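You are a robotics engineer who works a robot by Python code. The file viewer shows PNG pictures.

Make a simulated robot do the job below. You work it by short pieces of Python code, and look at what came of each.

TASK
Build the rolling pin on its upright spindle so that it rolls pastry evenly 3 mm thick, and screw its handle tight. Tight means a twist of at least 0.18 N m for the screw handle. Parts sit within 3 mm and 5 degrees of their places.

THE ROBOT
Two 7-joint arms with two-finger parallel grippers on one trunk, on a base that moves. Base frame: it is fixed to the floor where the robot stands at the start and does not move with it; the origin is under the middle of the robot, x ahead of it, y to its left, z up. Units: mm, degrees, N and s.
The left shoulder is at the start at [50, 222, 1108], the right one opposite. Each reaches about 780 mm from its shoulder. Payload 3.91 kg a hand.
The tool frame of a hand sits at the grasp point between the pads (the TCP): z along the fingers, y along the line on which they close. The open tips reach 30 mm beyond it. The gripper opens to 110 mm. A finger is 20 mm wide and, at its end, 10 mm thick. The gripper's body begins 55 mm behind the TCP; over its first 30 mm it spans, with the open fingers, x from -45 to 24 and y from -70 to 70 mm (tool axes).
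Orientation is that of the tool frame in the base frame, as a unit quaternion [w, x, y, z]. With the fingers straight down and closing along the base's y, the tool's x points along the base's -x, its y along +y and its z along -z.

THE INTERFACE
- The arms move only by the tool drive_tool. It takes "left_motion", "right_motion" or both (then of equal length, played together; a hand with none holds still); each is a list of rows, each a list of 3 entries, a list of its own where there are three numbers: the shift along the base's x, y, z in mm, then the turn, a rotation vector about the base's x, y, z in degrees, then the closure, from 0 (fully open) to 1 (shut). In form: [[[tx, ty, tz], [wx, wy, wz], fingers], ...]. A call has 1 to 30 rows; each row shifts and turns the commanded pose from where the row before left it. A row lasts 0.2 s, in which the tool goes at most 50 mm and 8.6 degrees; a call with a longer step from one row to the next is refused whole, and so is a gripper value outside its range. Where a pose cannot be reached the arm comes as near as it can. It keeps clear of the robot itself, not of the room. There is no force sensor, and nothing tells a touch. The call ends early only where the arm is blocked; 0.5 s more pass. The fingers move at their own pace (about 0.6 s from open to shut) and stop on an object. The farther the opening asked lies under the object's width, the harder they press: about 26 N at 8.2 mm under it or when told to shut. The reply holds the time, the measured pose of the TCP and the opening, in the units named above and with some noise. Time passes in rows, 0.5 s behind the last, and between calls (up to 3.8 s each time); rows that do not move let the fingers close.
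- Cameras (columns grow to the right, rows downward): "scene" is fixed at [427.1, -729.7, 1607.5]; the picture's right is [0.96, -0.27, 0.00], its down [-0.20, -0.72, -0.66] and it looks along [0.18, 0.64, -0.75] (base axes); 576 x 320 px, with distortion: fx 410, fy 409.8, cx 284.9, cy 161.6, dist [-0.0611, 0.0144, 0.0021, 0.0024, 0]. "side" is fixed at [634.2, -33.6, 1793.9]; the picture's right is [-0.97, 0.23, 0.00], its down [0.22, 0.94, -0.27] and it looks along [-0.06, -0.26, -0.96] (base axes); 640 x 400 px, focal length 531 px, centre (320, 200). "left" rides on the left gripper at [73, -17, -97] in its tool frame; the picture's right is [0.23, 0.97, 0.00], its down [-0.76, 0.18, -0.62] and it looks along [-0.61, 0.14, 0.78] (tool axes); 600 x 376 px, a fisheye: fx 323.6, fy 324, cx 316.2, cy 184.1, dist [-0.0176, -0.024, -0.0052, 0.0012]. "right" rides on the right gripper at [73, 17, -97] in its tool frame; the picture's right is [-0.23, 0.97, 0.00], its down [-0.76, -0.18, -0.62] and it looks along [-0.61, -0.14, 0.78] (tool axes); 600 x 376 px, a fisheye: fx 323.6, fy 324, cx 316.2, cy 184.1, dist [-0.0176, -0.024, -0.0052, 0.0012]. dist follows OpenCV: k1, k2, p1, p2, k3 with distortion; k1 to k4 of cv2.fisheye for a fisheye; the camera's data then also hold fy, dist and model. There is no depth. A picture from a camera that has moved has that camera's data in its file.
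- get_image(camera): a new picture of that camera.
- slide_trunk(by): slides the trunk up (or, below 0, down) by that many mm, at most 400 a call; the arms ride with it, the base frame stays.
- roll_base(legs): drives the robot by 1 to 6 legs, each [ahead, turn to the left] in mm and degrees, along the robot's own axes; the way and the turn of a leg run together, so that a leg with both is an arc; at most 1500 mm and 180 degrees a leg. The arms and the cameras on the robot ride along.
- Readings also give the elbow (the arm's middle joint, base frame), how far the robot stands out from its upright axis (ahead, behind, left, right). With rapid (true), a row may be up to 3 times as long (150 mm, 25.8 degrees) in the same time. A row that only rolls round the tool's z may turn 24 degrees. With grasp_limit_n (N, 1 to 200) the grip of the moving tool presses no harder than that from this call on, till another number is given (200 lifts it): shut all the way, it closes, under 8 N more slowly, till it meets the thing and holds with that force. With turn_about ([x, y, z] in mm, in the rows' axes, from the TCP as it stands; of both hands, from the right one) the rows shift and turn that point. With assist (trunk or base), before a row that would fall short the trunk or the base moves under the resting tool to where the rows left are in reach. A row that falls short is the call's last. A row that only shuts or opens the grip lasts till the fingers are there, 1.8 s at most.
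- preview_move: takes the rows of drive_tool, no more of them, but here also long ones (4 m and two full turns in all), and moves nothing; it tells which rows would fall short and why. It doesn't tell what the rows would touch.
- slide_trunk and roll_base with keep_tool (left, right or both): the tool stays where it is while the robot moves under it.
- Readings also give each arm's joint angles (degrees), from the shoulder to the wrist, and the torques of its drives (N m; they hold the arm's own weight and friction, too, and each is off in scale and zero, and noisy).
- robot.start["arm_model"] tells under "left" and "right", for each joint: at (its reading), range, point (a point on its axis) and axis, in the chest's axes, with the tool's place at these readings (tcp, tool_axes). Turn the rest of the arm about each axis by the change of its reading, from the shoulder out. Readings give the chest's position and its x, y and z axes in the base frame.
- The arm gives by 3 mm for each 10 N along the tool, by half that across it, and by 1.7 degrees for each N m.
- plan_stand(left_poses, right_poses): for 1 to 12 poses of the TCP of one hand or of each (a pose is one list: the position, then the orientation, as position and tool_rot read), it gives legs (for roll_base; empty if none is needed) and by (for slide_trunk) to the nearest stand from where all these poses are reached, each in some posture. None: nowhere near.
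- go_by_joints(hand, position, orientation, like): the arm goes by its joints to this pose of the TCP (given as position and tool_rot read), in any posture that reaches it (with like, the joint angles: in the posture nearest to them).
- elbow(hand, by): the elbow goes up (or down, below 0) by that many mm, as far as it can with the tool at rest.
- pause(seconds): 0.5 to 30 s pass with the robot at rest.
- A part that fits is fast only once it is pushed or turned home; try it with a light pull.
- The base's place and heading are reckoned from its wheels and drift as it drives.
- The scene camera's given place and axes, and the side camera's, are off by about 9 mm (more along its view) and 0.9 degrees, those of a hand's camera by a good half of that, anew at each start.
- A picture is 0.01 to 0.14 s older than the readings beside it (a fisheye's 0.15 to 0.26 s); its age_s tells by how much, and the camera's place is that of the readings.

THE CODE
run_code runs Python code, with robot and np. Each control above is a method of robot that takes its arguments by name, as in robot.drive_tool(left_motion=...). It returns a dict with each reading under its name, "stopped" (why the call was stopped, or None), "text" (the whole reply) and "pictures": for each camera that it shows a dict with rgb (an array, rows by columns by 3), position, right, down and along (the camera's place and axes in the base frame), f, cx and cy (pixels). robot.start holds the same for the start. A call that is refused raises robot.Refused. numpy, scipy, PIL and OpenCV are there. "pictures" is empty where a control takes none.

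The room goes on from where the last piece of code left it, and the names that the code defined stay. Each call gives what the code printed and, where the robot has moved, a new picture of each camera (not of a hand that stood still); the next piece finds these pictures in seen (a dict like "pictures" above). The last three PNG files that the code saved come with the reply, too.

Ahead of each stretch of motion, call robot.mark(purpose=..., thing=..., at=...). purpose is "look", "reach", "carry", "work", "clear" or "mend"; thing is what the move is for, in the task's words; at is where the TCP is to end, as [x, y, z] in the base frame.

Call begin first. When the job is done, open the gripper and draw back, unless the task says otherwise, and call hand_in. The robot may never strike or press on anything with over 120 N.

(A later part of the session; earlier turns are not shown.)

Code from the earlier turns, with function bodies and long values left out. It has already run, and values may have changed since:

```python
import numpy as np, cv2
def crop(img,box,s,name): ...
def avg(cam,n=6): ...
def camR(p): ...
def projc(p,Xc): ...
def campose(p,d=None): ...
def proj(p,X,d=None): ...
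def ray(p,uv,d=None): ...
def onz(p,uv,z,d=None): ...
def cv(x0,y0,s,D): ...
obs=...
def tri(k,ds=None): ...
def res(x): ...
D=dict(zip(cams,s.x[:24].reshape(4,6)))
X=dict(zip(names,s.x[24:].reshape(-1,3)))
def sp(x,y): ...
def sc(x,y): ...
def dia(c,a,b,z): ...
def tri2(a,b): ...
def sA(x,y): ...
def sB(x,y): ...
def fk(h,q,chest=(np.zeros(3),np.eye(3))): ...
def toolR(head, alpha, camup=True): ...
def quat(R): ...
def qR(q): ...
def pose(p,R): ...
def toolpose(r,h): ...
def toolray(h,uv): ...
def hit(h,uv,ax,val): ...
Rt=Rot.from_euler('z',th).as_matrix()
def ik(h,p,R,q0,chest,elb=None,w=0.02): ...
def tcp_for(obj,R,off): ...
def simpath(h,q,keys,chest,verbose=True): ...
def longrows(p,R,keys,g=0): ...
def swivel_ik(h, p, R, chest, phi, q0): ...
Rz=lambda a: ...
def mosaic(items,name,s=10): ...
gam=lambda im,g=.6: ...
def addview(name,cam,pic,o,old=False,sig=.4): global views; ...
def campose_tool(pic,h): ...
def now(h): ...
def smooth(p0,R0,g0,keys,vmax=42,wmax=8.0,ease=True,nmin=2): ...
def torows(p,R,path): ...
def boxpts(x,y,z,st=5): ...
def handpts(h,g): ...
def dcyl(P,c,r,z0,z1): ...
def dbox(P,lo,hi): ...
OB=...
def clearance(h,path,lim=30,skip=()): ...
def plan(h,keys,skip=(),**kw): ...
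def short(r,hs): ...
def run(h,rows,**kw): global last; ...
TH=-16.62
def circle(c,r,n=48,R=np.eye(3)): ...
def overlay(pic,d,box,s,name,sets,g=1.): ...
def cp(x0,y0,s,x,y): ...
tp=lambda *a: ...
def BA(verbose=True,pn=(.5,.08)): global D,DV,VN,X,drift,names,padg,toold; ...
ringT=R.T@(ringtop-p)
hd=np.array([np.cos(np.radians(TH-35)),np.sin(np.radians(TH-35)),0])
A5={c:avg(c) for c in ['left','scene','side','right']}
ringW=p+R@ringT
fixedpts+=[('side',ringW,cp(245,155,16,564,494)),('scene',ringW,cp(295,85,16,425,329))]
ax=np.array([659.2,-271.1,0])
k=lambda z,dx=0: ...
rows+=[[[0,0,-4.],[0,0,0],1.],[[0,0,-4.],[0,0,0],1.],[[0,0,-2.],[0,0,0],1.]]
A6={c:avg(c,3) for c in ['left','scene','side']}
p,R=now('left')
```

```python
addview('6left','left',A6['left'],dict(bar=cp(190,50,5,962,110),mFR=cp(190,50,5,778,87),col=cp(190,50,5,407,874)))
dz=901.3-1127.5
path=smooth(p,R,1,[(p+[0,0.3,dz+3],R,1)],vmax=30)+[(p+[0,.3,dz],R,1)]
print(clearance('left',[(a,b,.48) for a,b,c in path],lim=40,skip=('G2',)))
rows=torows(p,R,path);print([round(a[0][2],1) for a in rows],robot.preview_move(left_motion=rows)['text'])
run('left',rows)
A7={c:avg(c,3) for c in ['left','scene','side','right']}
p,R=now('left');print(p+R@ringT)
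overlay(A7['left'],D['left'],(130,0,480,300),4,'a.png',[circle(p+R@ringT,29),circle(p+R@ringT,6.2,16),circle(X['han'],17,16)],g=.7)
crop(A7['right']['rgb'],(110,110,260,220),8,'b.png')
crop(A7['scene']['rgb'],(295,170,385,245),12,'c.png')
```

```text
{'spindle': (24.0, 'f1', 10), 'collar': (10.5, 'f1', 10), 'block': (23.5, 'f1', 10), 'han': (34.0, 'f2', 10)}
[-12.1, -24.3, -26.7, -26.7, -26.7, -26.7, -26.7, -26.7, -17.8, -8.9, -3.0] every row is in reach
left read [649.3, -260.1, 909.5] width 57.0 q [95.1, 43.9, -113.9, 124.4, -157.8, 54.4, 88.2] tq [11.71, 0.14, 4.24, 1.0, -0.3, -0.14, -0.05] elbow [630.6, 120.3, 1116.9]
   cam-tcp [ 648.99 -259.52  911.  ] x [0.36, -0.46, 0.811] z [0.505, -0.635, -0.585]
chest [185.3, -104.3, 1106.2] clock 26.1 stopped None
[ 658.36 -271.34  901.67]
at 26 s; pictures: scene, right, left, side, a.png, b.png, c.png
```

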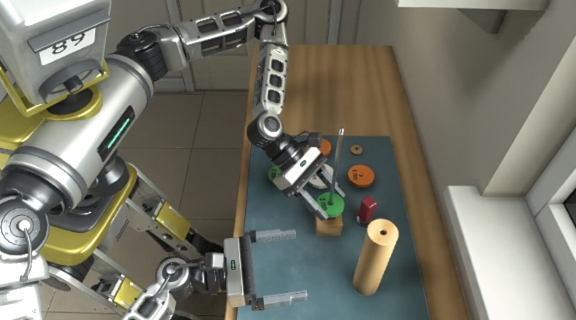

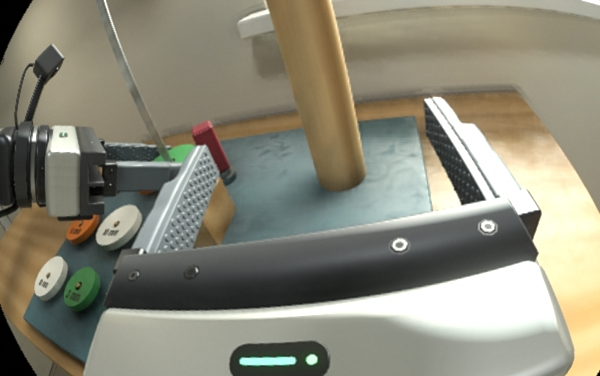

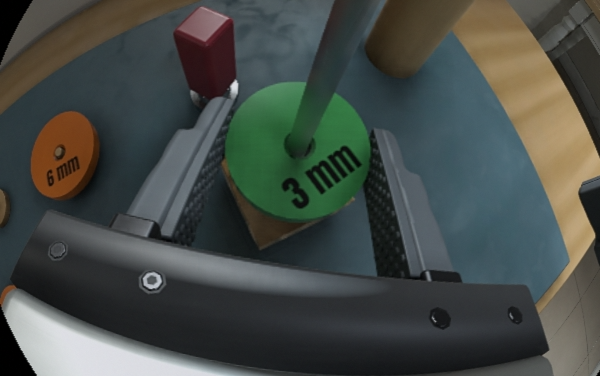

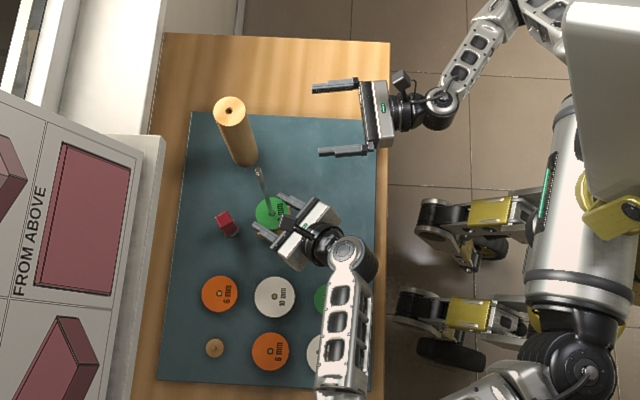

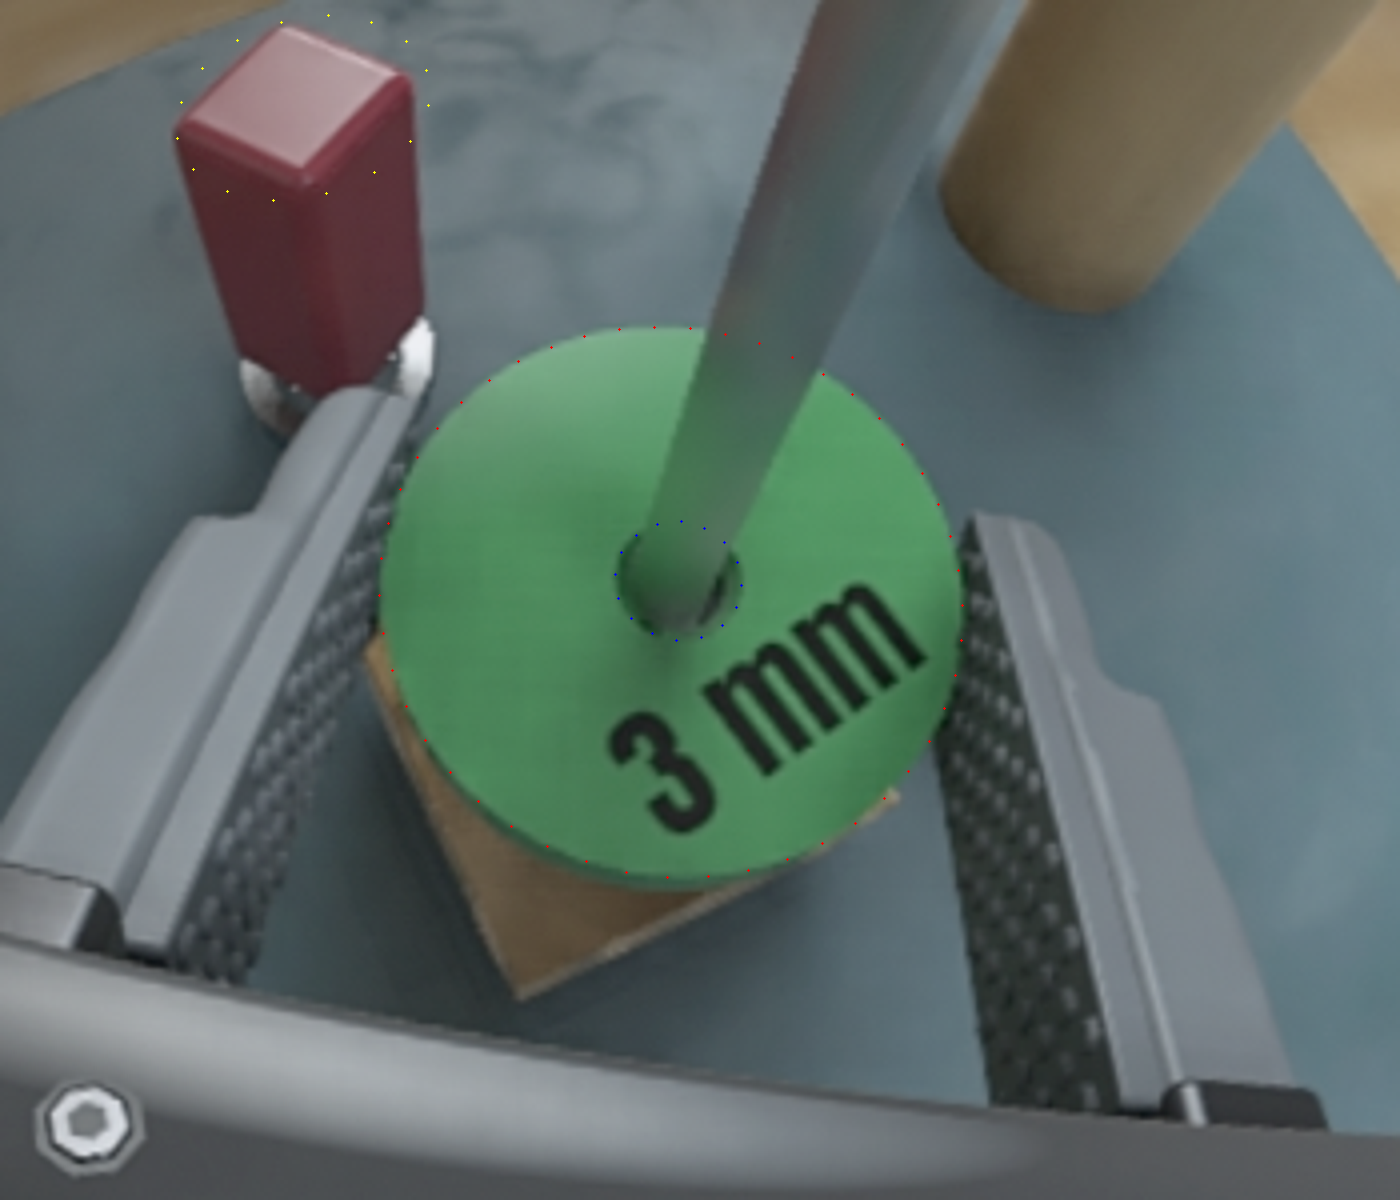

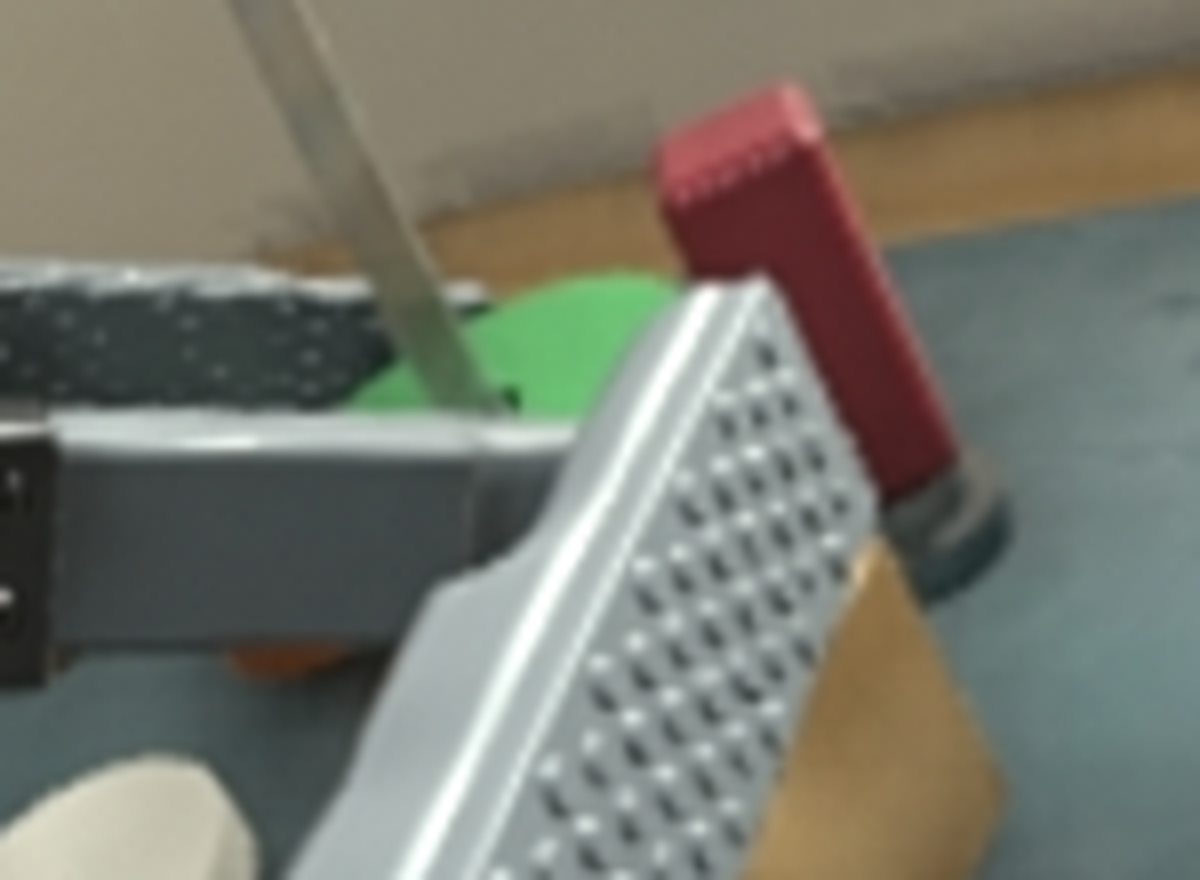

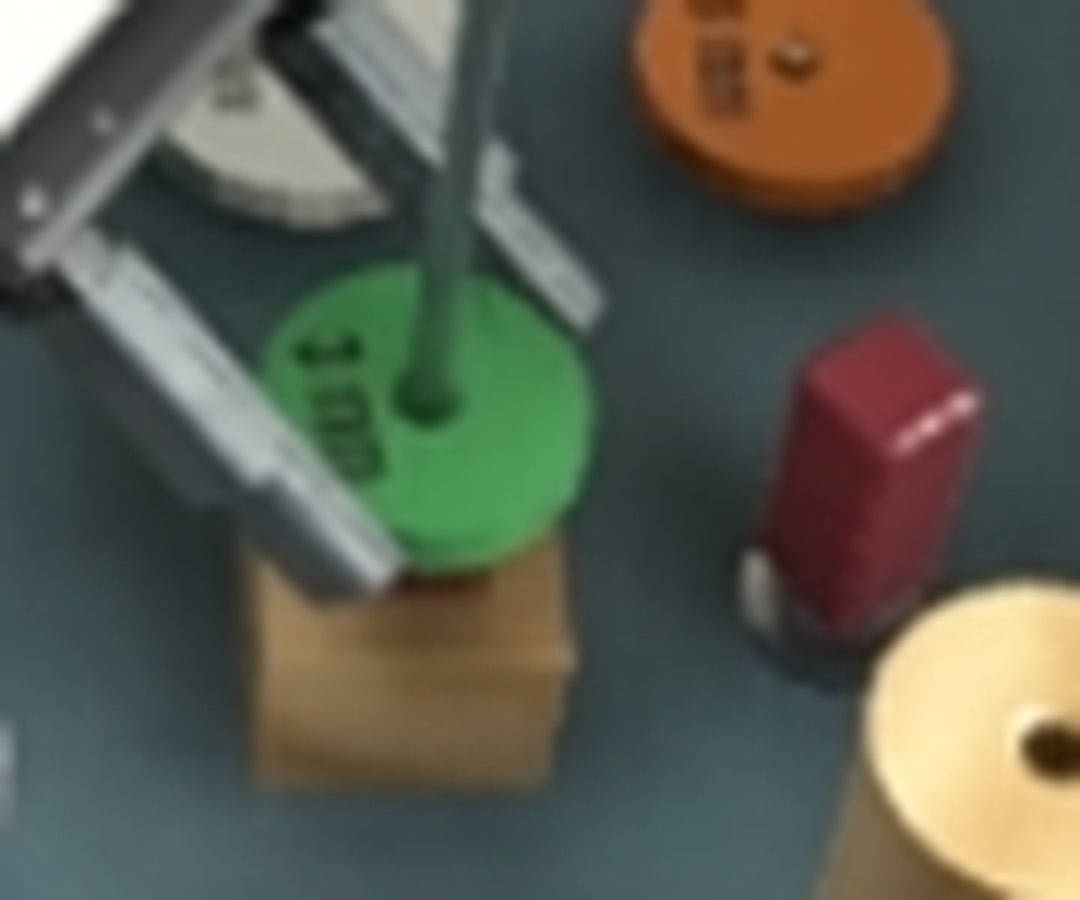

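```python
hc=[onz(A7['left'],cp(130,0,4,*q),X['han'][2],D['left']) for q in [(288,26),(402,74),(300,171),(182,118)]]
hc=np.array(hc);print(hc,hc.mean(0));e=np.diff(np.r_[hc,hc[:1]],axis=0);print(np.degrees(np.arctan2(e[:,1],e[:,0]))%90,np.linalg.norm(e,axis=1))
addview('7left','left',A7['left'],dict(han=proj(A7['left'],hc.mean(0),D['left'])[0],O1=np.array([58.5,151.5])))
BA(False,pn=(.8,.12))
T2B=lambda u,v,z:X['col']*[1,1,0]+Rt@np.array([u,v,z])
def chestof(r): return np.array(r['chest position']),np.array(r['chest axes'])
def armcheck(h,path,r,skip=()):
    ch=chestof(r);q=np.array(r[h+'_joint angles']);best={}
    for i,(p,R,g) in enumerate(path):
        q,e,pts=ik(h,p,R,q,ch)
        P=np.r_[np.linspace(pts[3],pts[5],30),np.linspace(pts[1],pts[3],15)]
        for k,f in OB.items():
            if k in skip:continue
            d=f(P).min()-45
            if d<best.get(k,(60,))[0]:best[k]=(round(float(d),1),i)
    return best,q.round(0),pts[3].round(0)
print(ik('left',p,R,np.array(last['left_joint angles']),chestof(last))[2][3],last['left_elbow'])
OB['ring1']=lambda P:dcyl(P,X['col'],29,891,901);del OB['G2']
OB['spindle']=lambda P:dcyl(P,X['col'],4.5,880,1126)
```

```text
[[ 757.63 -290.56  889.82]
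 [ 738.46 -296.68  889.82]
 [ 733.07 -276.92  889.82]
 [ 752.67 -270.44  889.82]] [ 745.46 -283.65  889.82]
[17.7  15.24 18.3  13.86] [20.12 20.48 20.63 20.72]
cost 69.20774452292846 drift [-1.41 -3.19 -0.39] pad [ 9.67 55.32 29.38]
{'side': array([ 5.23, -0.98, -3.9 , -0.28, -0.06, -0.02]), 'scene': array([-1.01,  2.46, -1.52,  0.29, -0.41, -0.38]), 'left': array([ 7.3 ,  0.46, 10.63,  0.5 ,  0.23,  0.03]), 'right': array([  1.79,   2.73, -11.31,  -0.06,   0.08,   0.28])}
G1 [ 592.49 -110.17  830.84] [0.53 0.51 0.67]
G2 [809.35 -75.38 830.76] [0.56 0.57 0.69]
O1 [ 783.83 -165.94  830.63] [0.52 0.54 0.68]
O2 [714.65 -47.42 830.85] [0.54 0.57 0.68]
W1 [ 688.   -138.34  830.72] [0.5  0.51 0.68]
W2 [618.86 -19.09 830.77] [0.62 0.64 0.69]
bar [ 688.6  -423.3  1012.48] [0.47 0.57 0.76]
col [ 659.61 -270.07  891.02] [0.42 0.41 0.66]
han [ 743.79 -283.63  889.87] [0.62 0.51 0.76]
mFL [921.38 -45.33 810.21] [0.88 0.71 0.82]
mFR [ 778.04 -543.32  810.24] [0.83 0.86 0.81]
mNL [560.05  59.78 810.21] [0.75 0.79 0.8 ]
mNR [ 415.5  -436.38  810.17] [0.78 0.85 0.82]
tip [ 659.35 -270.06 1125.  ] [0.43 0.47 0.91]
[ 404.31  130.47 1018.36] [630.6, 120.3, 1116.9]
at 26 s; pictures: none, as the robot has not moved
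```

```python
def chestof(r): return np.array(r['chest position']),np.array(r['chest axes']).T
p,R=now('left')
print(ik('left',p,R,np.array(last['left_joint angles']),chestof(last))[2][3],last['left_elbow'])
HY=16.5-90;RH=toolR(HY,0);hh=RH[:,0]
pH=np.array([744.2,-283.6,X['han'][2]-28])
preH=pH-hh*45+[0,0,48]
keys=[(p-hd*42+[0,0,10],R,.33),(T2B(-22,85,935),toolR(TH-44,32),.4),(preH,RH,.52)]
path=smooth(p,R,.33,keys,vmax=35)
rows=[[[0,0,0],[0,0,0],.33]]+torows(p,R,path)
print(len(rows),clearance('left',path,lim=40),armcheck('left',path,last))
path2=smooth(preH,RH,.52,[(pH+[0,0,18]-hh*6,RH,.55),(pH,RH,.58)],vmax=22)
print(clearance('left',path2,lim=40),armcheck('left',path+path2,last))
print(robot.preview_move(left_motion=rows+torows(preH,RH,path2))['text'])
```

```text
[ 630.5   122.13 1118.01] [630.6, 120.3, 1116.9]
12 {'spindle': (13.1, 'body', 9), 'collar': (16.2, 'f2', 0), 'block': (19.0, 'f1', 10), 'ring1': (4.4, 'f2', 0), 'han': (26.5, 'f1', 10)} ({'spindle': (28.1, 10)}, array([ 103.,   24., -113.,   72.,  -73.,   77.,   -1.]), array([ 628.,   23., 1160.]))
{'spindle': (15.8, 'body', 0), 'collar': (19.7, 'f3', 1), 'block': (12.0, 'f1', 1), 'han': (5.7, 'f1', 4), 'ring1': (8.2, 'f3', 1), 'mat': (21.7, 'f2', 4)} ({'spindle': (20.1, 15)}, array([  95.,   14., -113.,   55.,  -73.,   75.,   -6.]), array([ 619.,  -33., 1122.]))
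every row is in reach
at 26 s; pictures: scene, side
```

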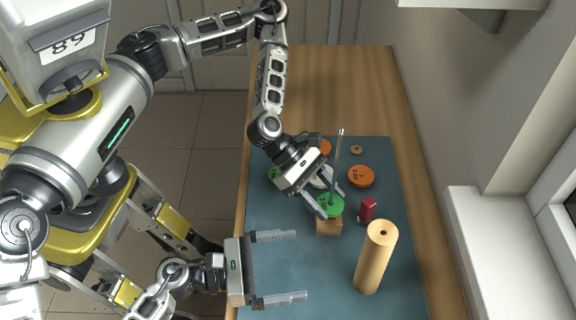

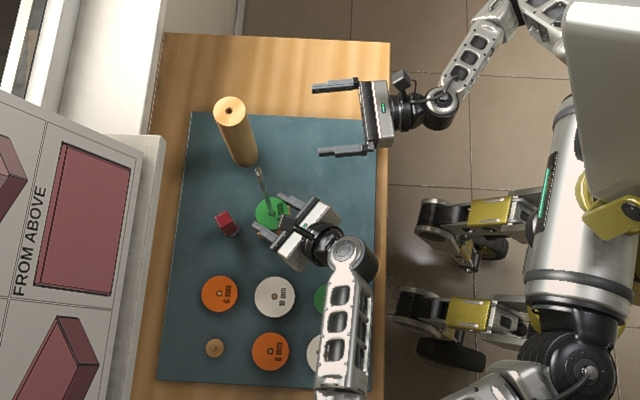

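```python
yv=RH[:,1]
keys=[(p-hd*20+[0,0,3],R,.28),(p-hd*46+[0,0,12],R,.28),(T2B(-18,95,938),toolR(TH-44,32),.45),(preH,RH,.57)]
path=smooth(p,R,.28,keys,vmax=35)
print(clearance('left',path,lim=40),armcheck('left',path,last))
rows=torows(p,R,path)
robot.mark(purpose="clear",thing="first 3 mm ring",at=[float(a) for a in path[2][0]])
robot.drive_tool(left_motion=[[[0,0,0],[0,0,0],.28]])
robot.mark(purpose="reach",thing="screw handle",at=[float(a) for a in pH])
run('left',rows)
A8={c:avg(c,3) for c in ['left','scene','side','right']}
def square(c,a,yaw,n=6):
    t=np.linspace(-1,1,n)*a;P=np.r_[np.c_[t,0*t+a],np.c_[t,0*t-a],np.c_[0*t+a,t],np.c_[0*t-a,t]];return np.c_[P,np.zeros(len(P))]@Rz(yaw).T+c
overlay(A8['left'],D['left'],(200,60,480,300),5,'a.png',[square(X['han'],10.3,16.5),circle([X['han'][0],X['han'][1],818],17),circle(X['col']+[0,0,10],29)],g=.7)
```

```text
{'spindle': (14.7, 'body', 9), 'collar': (20.6, 'f2', 0), 'block': (19.5, 'f1', 10), 'ring1': (8.9, 'f2', 0), 'han': (24.9, 'f1', 10)} ({'spindle': (28.1, 10)}, array([ 103.,   24., -114.,   72.,  -73.,   77.,   -1.]), array([ 628.,   23., 1160.]))
left read [730.5, -241.4, 908.7] width 47.3 q [104.8, 22.7, -118.7, 71.3, -68.8, 73.9, -2.1] tq [20.15, 1.11, 4.07, -1.39, 0.01, -0.07, -0.07] elbow [625.8, 18.3, 1171.0]
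   cam-tcp [ 732.18 -241.81  909.32] x [0.283, -0.959, -0.006] z [-0.002, 0.005, -1.0]
chest [185.1, -104.8, 1109.0] clock 29.6 stopped None
at 30 s; pictures: scene, right, left, side, a.png
```

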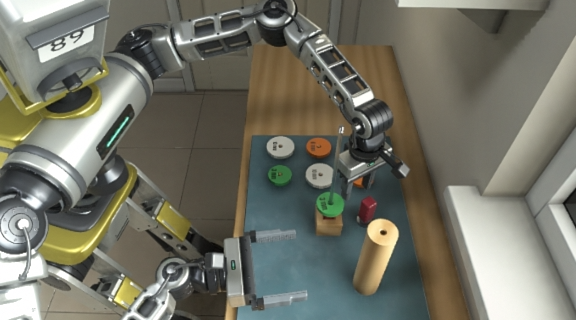

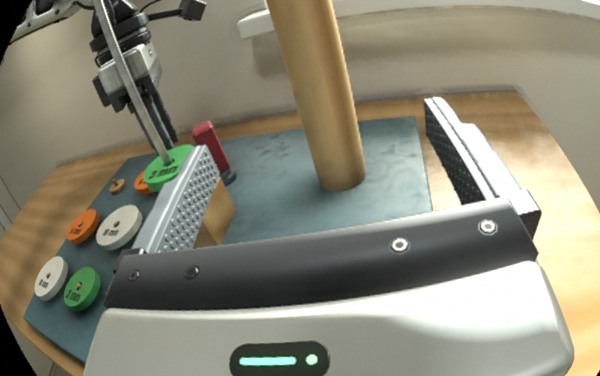

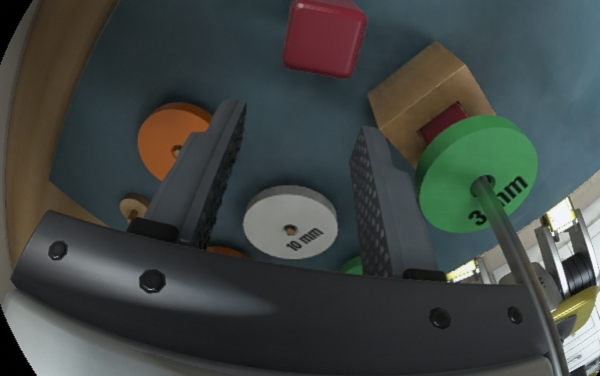

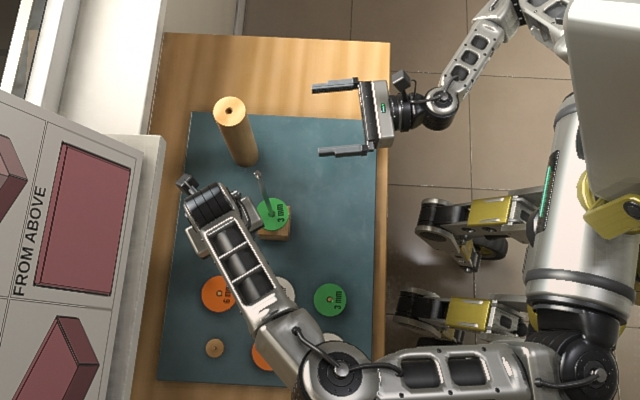

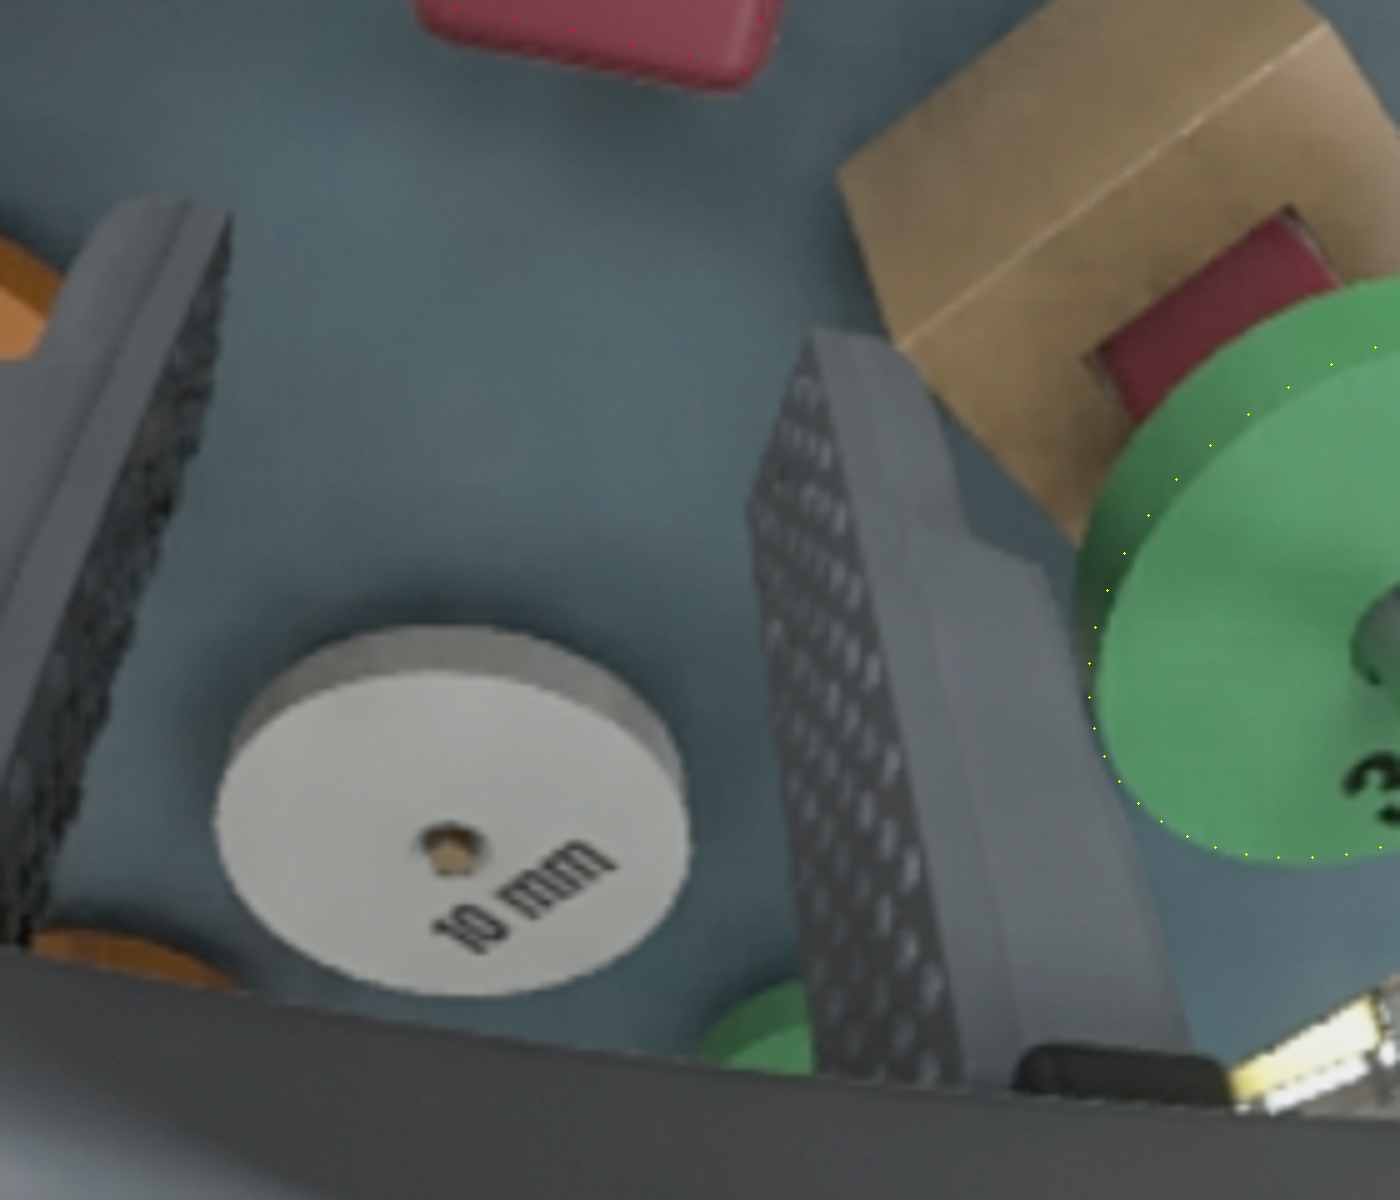

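```python
overlay(A8['left'],D['left'],(265,0,385,95),10,'a.png',[square(X['han'],10.3,16.5,12),square(X['han']-[0,0,2],12,16.5,12)],g=.7)
crop(A8['side']['rgb'],(165,150,325,330),6,'b.png')
p,R=now('left')
path2=smooth(p,R,.57,[(pH+[0,0,18]-hh*6,RH,.57),(pH,RH,.58)],vmax=22)
print(clearance('left',path2,lim=40),armcheck('left',path2,last))
```

```text
{'spindle': (16.0, 'body', 1), 'collar': (21.6, 'f3', 1), 'block': (13.6, 'f1', 1), 'han': (5.7, 'f1', 4), 'ring1': (10.2, 'f3', 1), 'mat': (21.7, 'f2', 4)} ({'spindle': (19.5, 4)}, array([  96.,   13., -118.,   55.,  -69.,   72.,   -7.]), array([ 617.,  -37., 1133.]))
at 30 s; pictures: a.png, b.png
```

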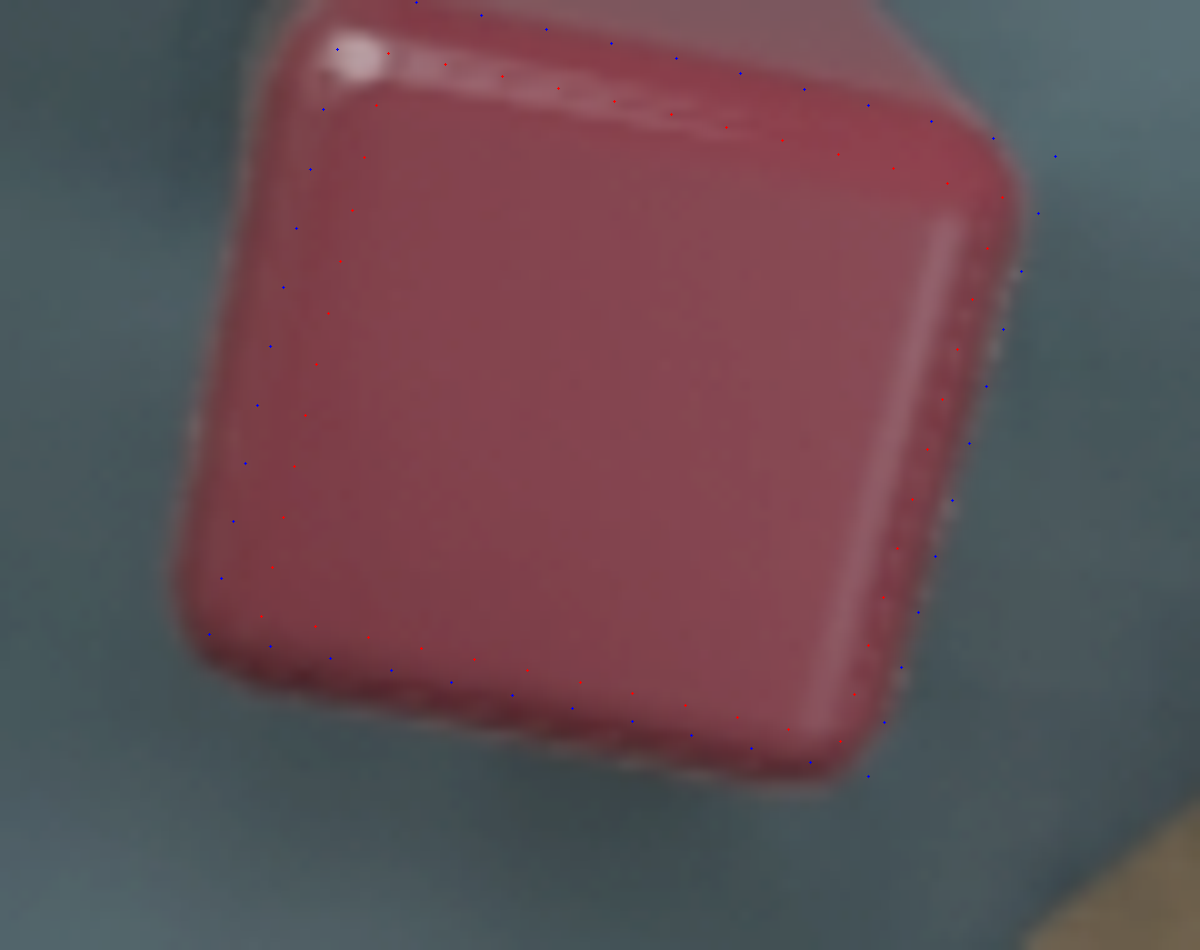

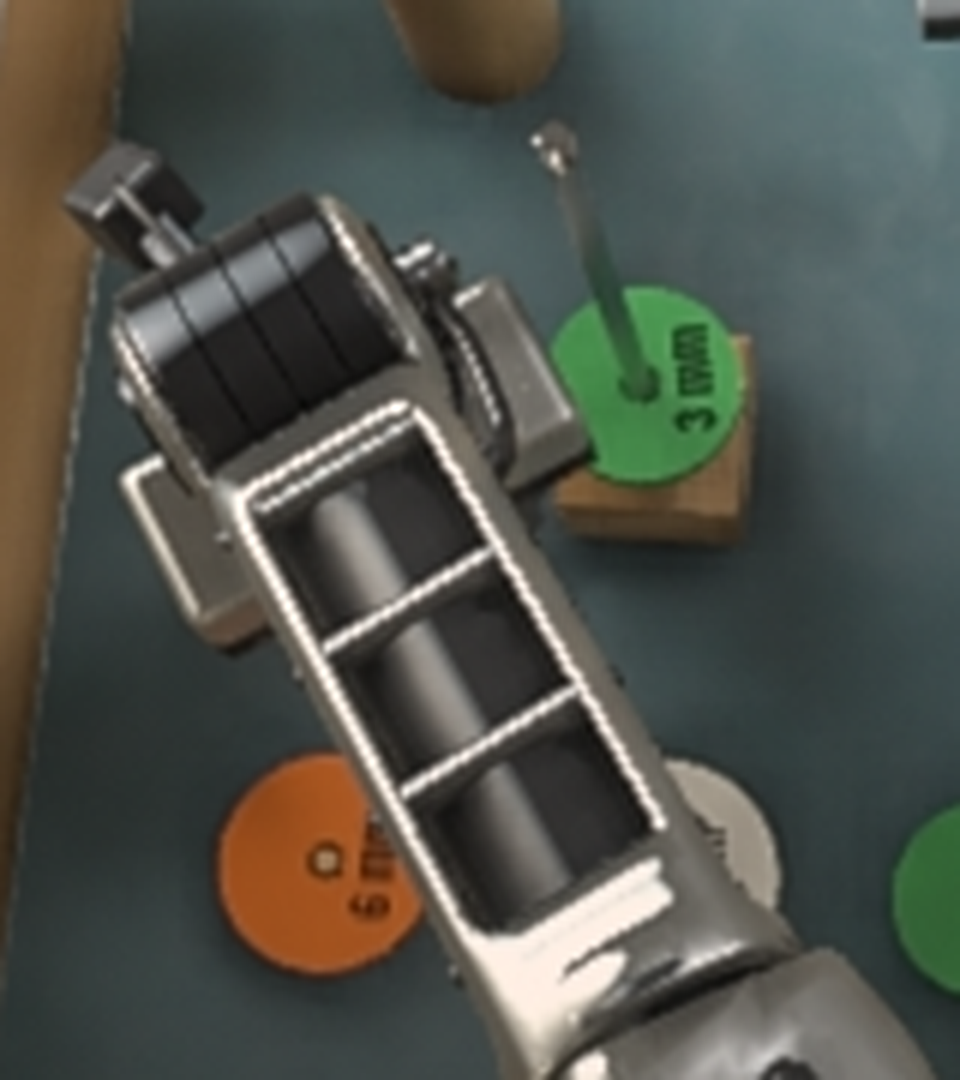

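```python
hcen=onz(A8['left'],cp(265,0,10,603,412),X['han'][2],D['left']);print(hcen)
pH=np.array([(hcen[0]*2+744.2)/3,(hcen[1]*2-283.6)/3,X['han'][2]-28])
path2=smooth(p,R,.57,[(pH+[0,0,18]-hh*6,RH,.57),(pH,RH,.6)],vmax=22)
rows=torows(p,R,path2)+[[[0,0,0],[0,0,0],1.]]
run('left',rows,grasp_limit_n=200);print(pH)
A9={c:avg(c,3) for c in ['left','scene','side','right']}
p,R=now('left')
overlay(A9['left'],D['left'],(200,30,420,290),4,'a.png',[square(X['han'],10.3,16.5,12),circle([X['han'][0],X['han'][1],818],17),circle([X['han'][0],X['han'][1],810.2],17)],g=.7)
crop(A9['right']['rgb'],(170,90,270,200),9,'b.png')
```

```text
[ 744.25 -282.99  889.87]
left read [745.2, -281.5, 860.9] width 25.5 q [96.2, 13.3, -117.8, 55.4, -69.0, 72.1, -6.9] tq [20.78, 0.88, 3.76, -1.58, 0.01, -0.01, -0.04] elbow [617.0, -35.9, 1130.4]
   cam-tcp [ 744.86 -281.74  860.67] x [0.283, -0.959, 0.004] z [-0.002, -0.005, -1.0]
chest [185.0, -104.8, 1109.0] clock 31.8 stopped None
[ 744.23 -283.19  861.87]
at 32 s; pictures: scene, left, side, a.png, b.png
```

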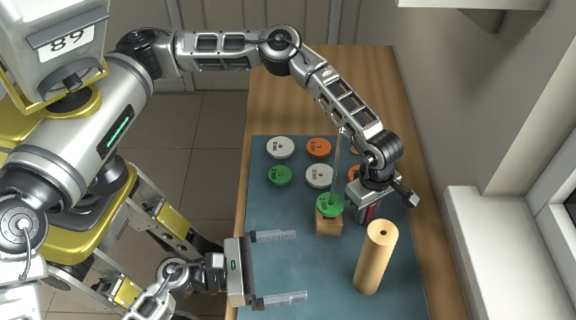

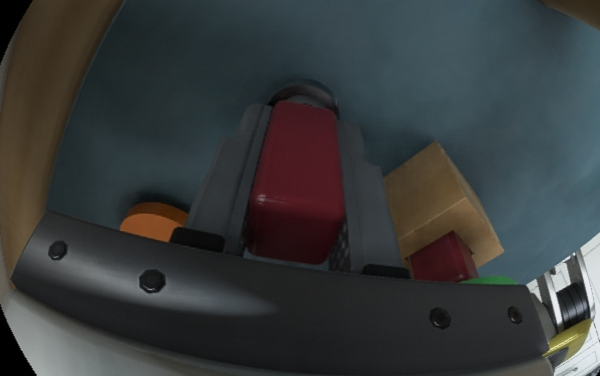

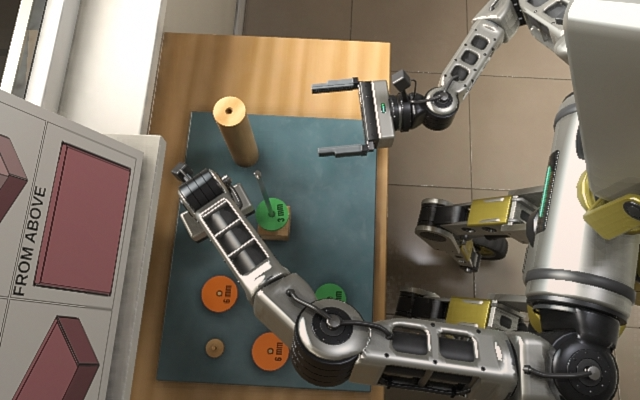

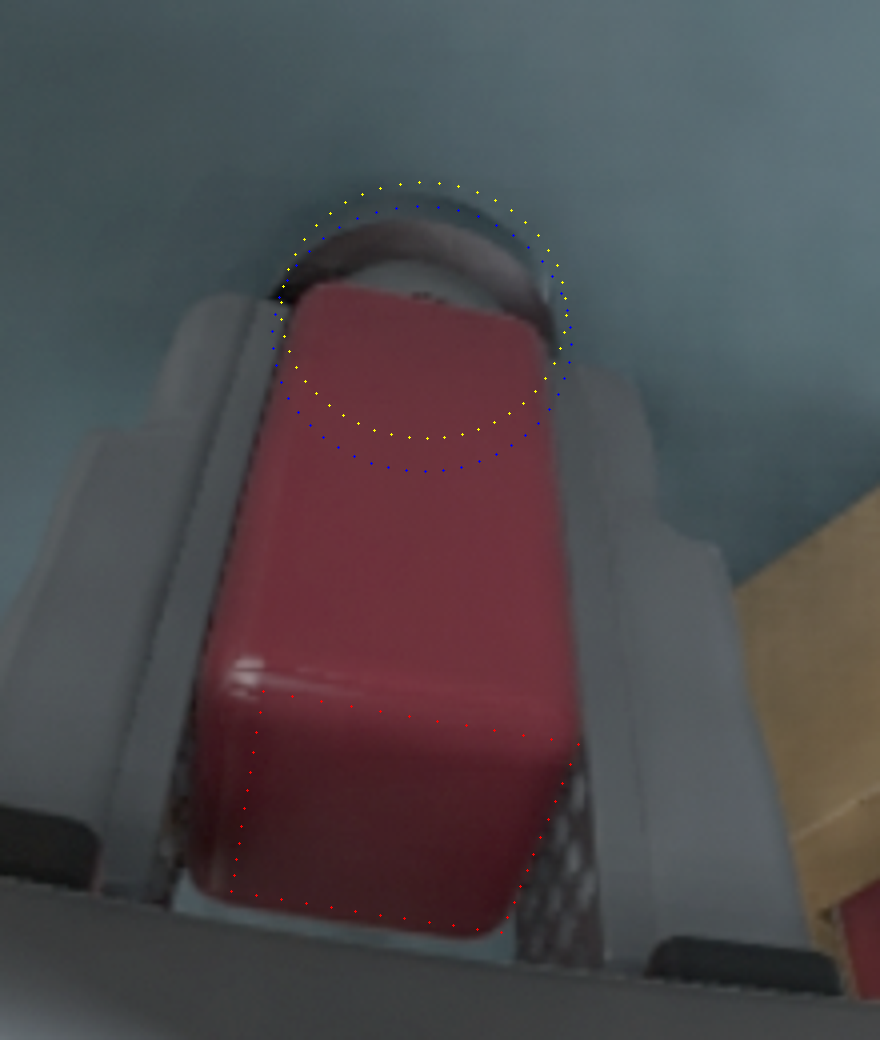

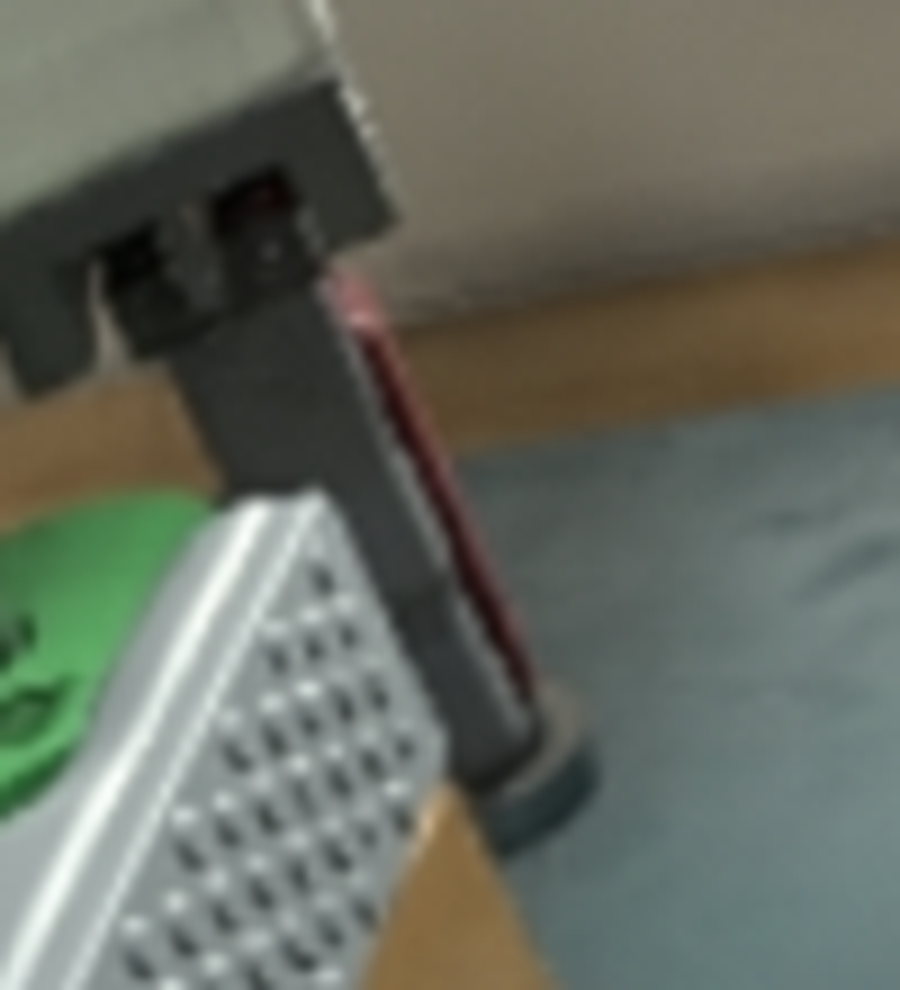

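```python
del OB['han']
p,R=now('left');hanbot=R.T@(np.array([744.25,-283.0,810.2])-p);print(hanbot)
RP=Rz(15)@R
park=T2B(-70,255,1075)
keys=[(p+[0,0,20],R,1),(p+[0,0,55]-hh*8,R,1),(p-hh*110+[0,0,115]-yv*5,R,1),(park,RP,1)]
path=smooth(p,R,1,keys,vmax=42);pc=[(a,b,.77) for a,b,c in path]
print(len(path),clearance('left',pc,lim=40),armcheck('left',pc,last))
rows=torows(p,R,path);print(robot.preview_move(left_motion=rows)['text'])
robot.mark(purpose="carry",thing="screw handle",at=[float(a) for a in park])
run('left',rows)
A10={c:avg(c,3) for c in ['left','scene','side','right']}
short(last,['right'])
```

```text
[ 0.84  0.79 50.47]
11 {'mat': (38.8, 'f2', 0), 'block': (32.5, 'f1', 0), 'ring1': (27.3, 'f3', 0), 'collar': (38.3, 'f3', 0), 'spindle': (17.4, 'body', 1)} ({'spindle': (21.8, 0)}, array([ 139.,   67., -118.,  110.,  -67.,  101.,   11.]), array([ 550.,  252., 1202.]))
every row is in reach
left read [665.3, -4.6, 1075.4] width 25.5 q [141.1, 66.9, -120.0, 109.8, -66.4, 100.3, 11.2] tq [10.37, -7.39, 4.75, -1.4, 0.02, 0.05, -0.03] elbow [549.9, 253.1, 1201.1]
   cam-tcp [ 665.2    -5.09 1075.18] x [0.525, -0.851, 0.005] z [0.0, -0.006, -1.0]
chest [184.4, -104.7, 1107.4] clock 34.5 stopped None
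right read [520.5, -405.1, 945.3] width 110.1 q [32.4, 50.3, -67.9, 132.4, -38.7, -51.6, -95.2] tq [7.45, 2.12, 2.8, 4.2, -0.84, 0.04, -0.07] elbow [113.4, -565.5, 941.7]
   cam-tcp [ 520.51 -403.32  945.39] x [0.001, 0.0, 1.0] z [0.991, -0.132, -0.001]
chest [184.4, -104.7, 1107.4] clock 34.5 stopped None
at 34 s; pictures: scene, left, side
```

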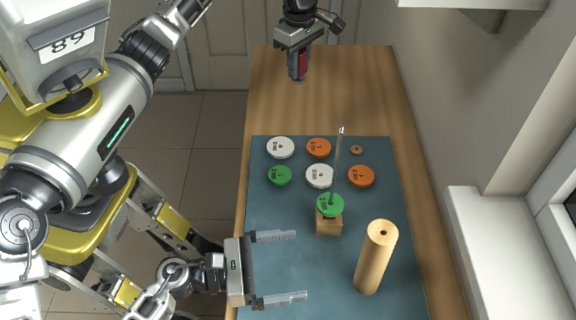

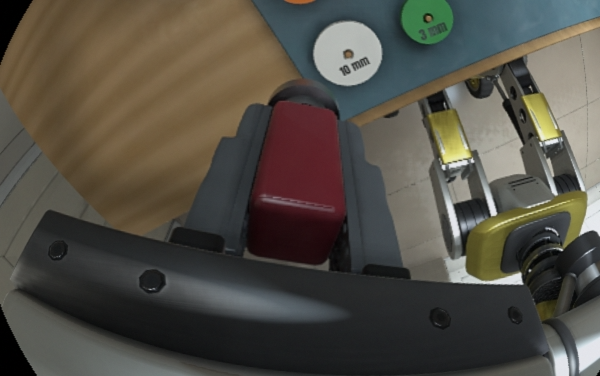

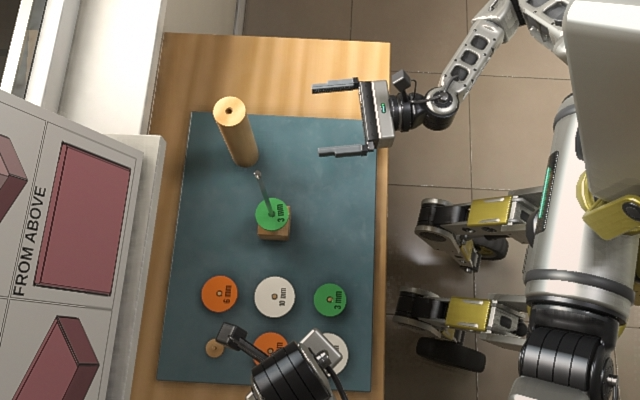

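```python
def sil(pic,d,a,b,r,n=25):
    _,C=campose(pic,d);a=np.array(a,float);b=np.array(b,float);e=(b-a)/np.linalg.norm(b-a)
    w=C-a;w-=e*(w@e);L=np.linalg.norm(w);w/=L;s=np.cross(e,w);c=r/L
    t=np.linspace(a,b,n);return [t+r*(c*w+sg*np.sqrt(1-c*c)*s) for sg in (1,-1)]
bb=np.array([X['bar'][0],X['bar'][1],810.2])
pic=A10['right']
overlay(pic,D['right'],(80,0,400,210),4,'a.png',sil(pic,D['right'],bb,X['bar'],26)+[circle(bb,26)]+sil(pic,D['right'],X['col'],X['tip'],4))
p,R=now('right')
RB=toolR(TH+9,90);pB=np.array([X['bar'][0],X['bar'][1],905.])
keys=[(pB-RB[:,2]*75+[0,0,6],RB,.2),(pB,RB,.3)]
path=smooth(p,R,0,keys,vmax=35);print(len(path),clearance('right',path,lim=40),armcheck('right',path,last))
RB2=toolR(TH+22,90);top=np.array([X['tip'][0],X['tip'][1],1125+12+94.8])
path2=smooth(pB,RB,.53,[(pB+[0,0,40],RB,.53),(top+[12,-70,-25],toolR(TH+17,90),.53),(top,RB2,.53)])
path3=smooth(top,RB2,.53,[(top-[0,0,236],RB2,.53)])
print(clearance('right',path2+path3,lim=40,skip=('bar',)),armcheck('right',path+path2,last),armcheck('right',path+path2+path3,last))
print(robot.preview_move(right_motion=longrows(p,R,[(0,pB,RB),(0,top,RB2),(0,top-[0,0,236],RB2)]))['text'])
```

```text
7 {'bar': (12.5, 'f1', 6)} ({'mat': (49.8, 6)}, array([ 45.,  26., -67.,  91., -40., -35., -90.]), array([ 238., -519.,  917.]))
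{'spindle': (21.3, 'f1', 15)} ({'mat': (49.8, 6)}, array([  91.,   16.,  -67.,  109.,   21.,  -62., -115.]), array([ 341., -521., 1121.])) ({'mat': (49.8, 6)}, array([  60.,   20.,  -81.,  110.,  -21.,  -51., -100.]), array([ 296., -516.,  966.]))
every row is in reach
at 34 s; pictures: scene, side, a.png
```

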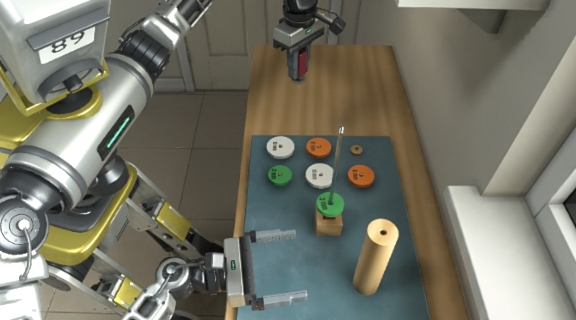

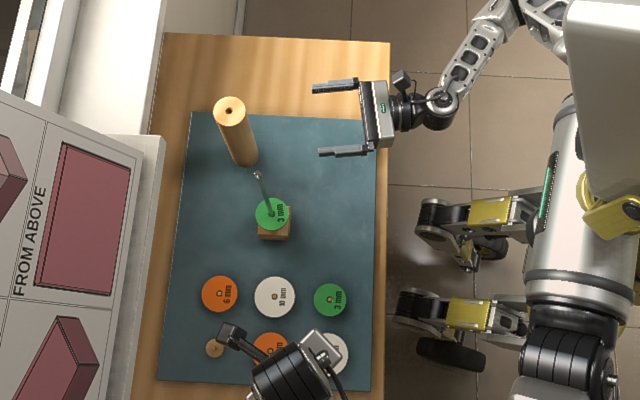

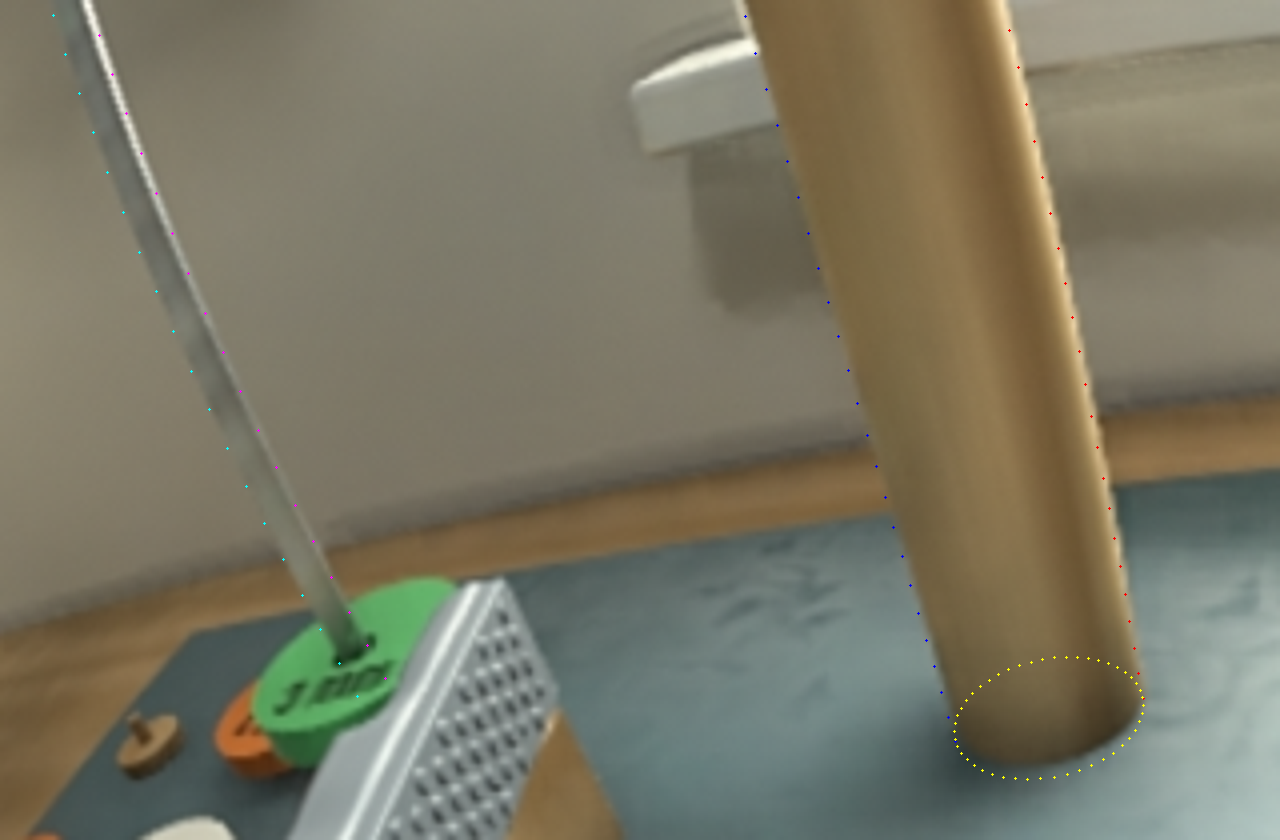

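```python
pB=np.array([X['bar'][0],X['bar'][1]-.3,906.])
keys=[(pB-RB[:,2]*75+[0,0,6],RB,.2),(pB,RB,.33)]
path=smooth(p,R,0,keys,vmax=35)
rows=torows(p,R,path)+[[[0,0,0],[0,0,0],1.]]
robot.mark(purpose="reach",thing="barrel",at=[float(a) for a in pB])
run('right',rows,grasp_limit_n=200);print(pB)
A11={c:avg(c,4) for c in ['scene','side','right']}
p,R=now('right');pic=A11['right'];bb=np.array([X['bar'][0],X['bar'][1],813.])
overlay(pic,D['right'],(0,0,600,300),2,'a.png',sil(pic,D['right'],bb,X['bar'],26)+[circle(bb,26)]+sil(pic,D['right'],X['col'],X['tip'],4))
overlay(A11['side'],D['side'],(200,85,300,185),10,'b.png',[toold(circle(X['bar'],26)),toold(circle(X['bar'],6,16)),toold(circle(bb,26))])
overlay(A11['scene'],D['scene'],(330,205,420,305),10,'c.png',[toold(circle(X['bar'],26)),toold(circle(X['bar'],6,16)),toold(circle(bb,26))])
```

```text
right read [689.4, -423.2, 905.5] width 51.0 q [44.6, 25.7, -66.7, 91.3, -39.1, -35.0, -90.9] tq [11.78, -0.37, 4.09, 4.11, -0.78, 0.0, -0.02] elbow [236.5, -518.2, 915.3]
   cam-tcp [ 688.7  -425.28  905.66] x [0.001, 0.002, 1.0] z [0.991, -0.132, -0.001]
chest [184.4, -104.7, 1107.4] clock 37.2 stopped None
[ 688.6 -423.6  906. ]
at 37 s; pictures: scene, right, side, a.png, b.png, c.png
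```

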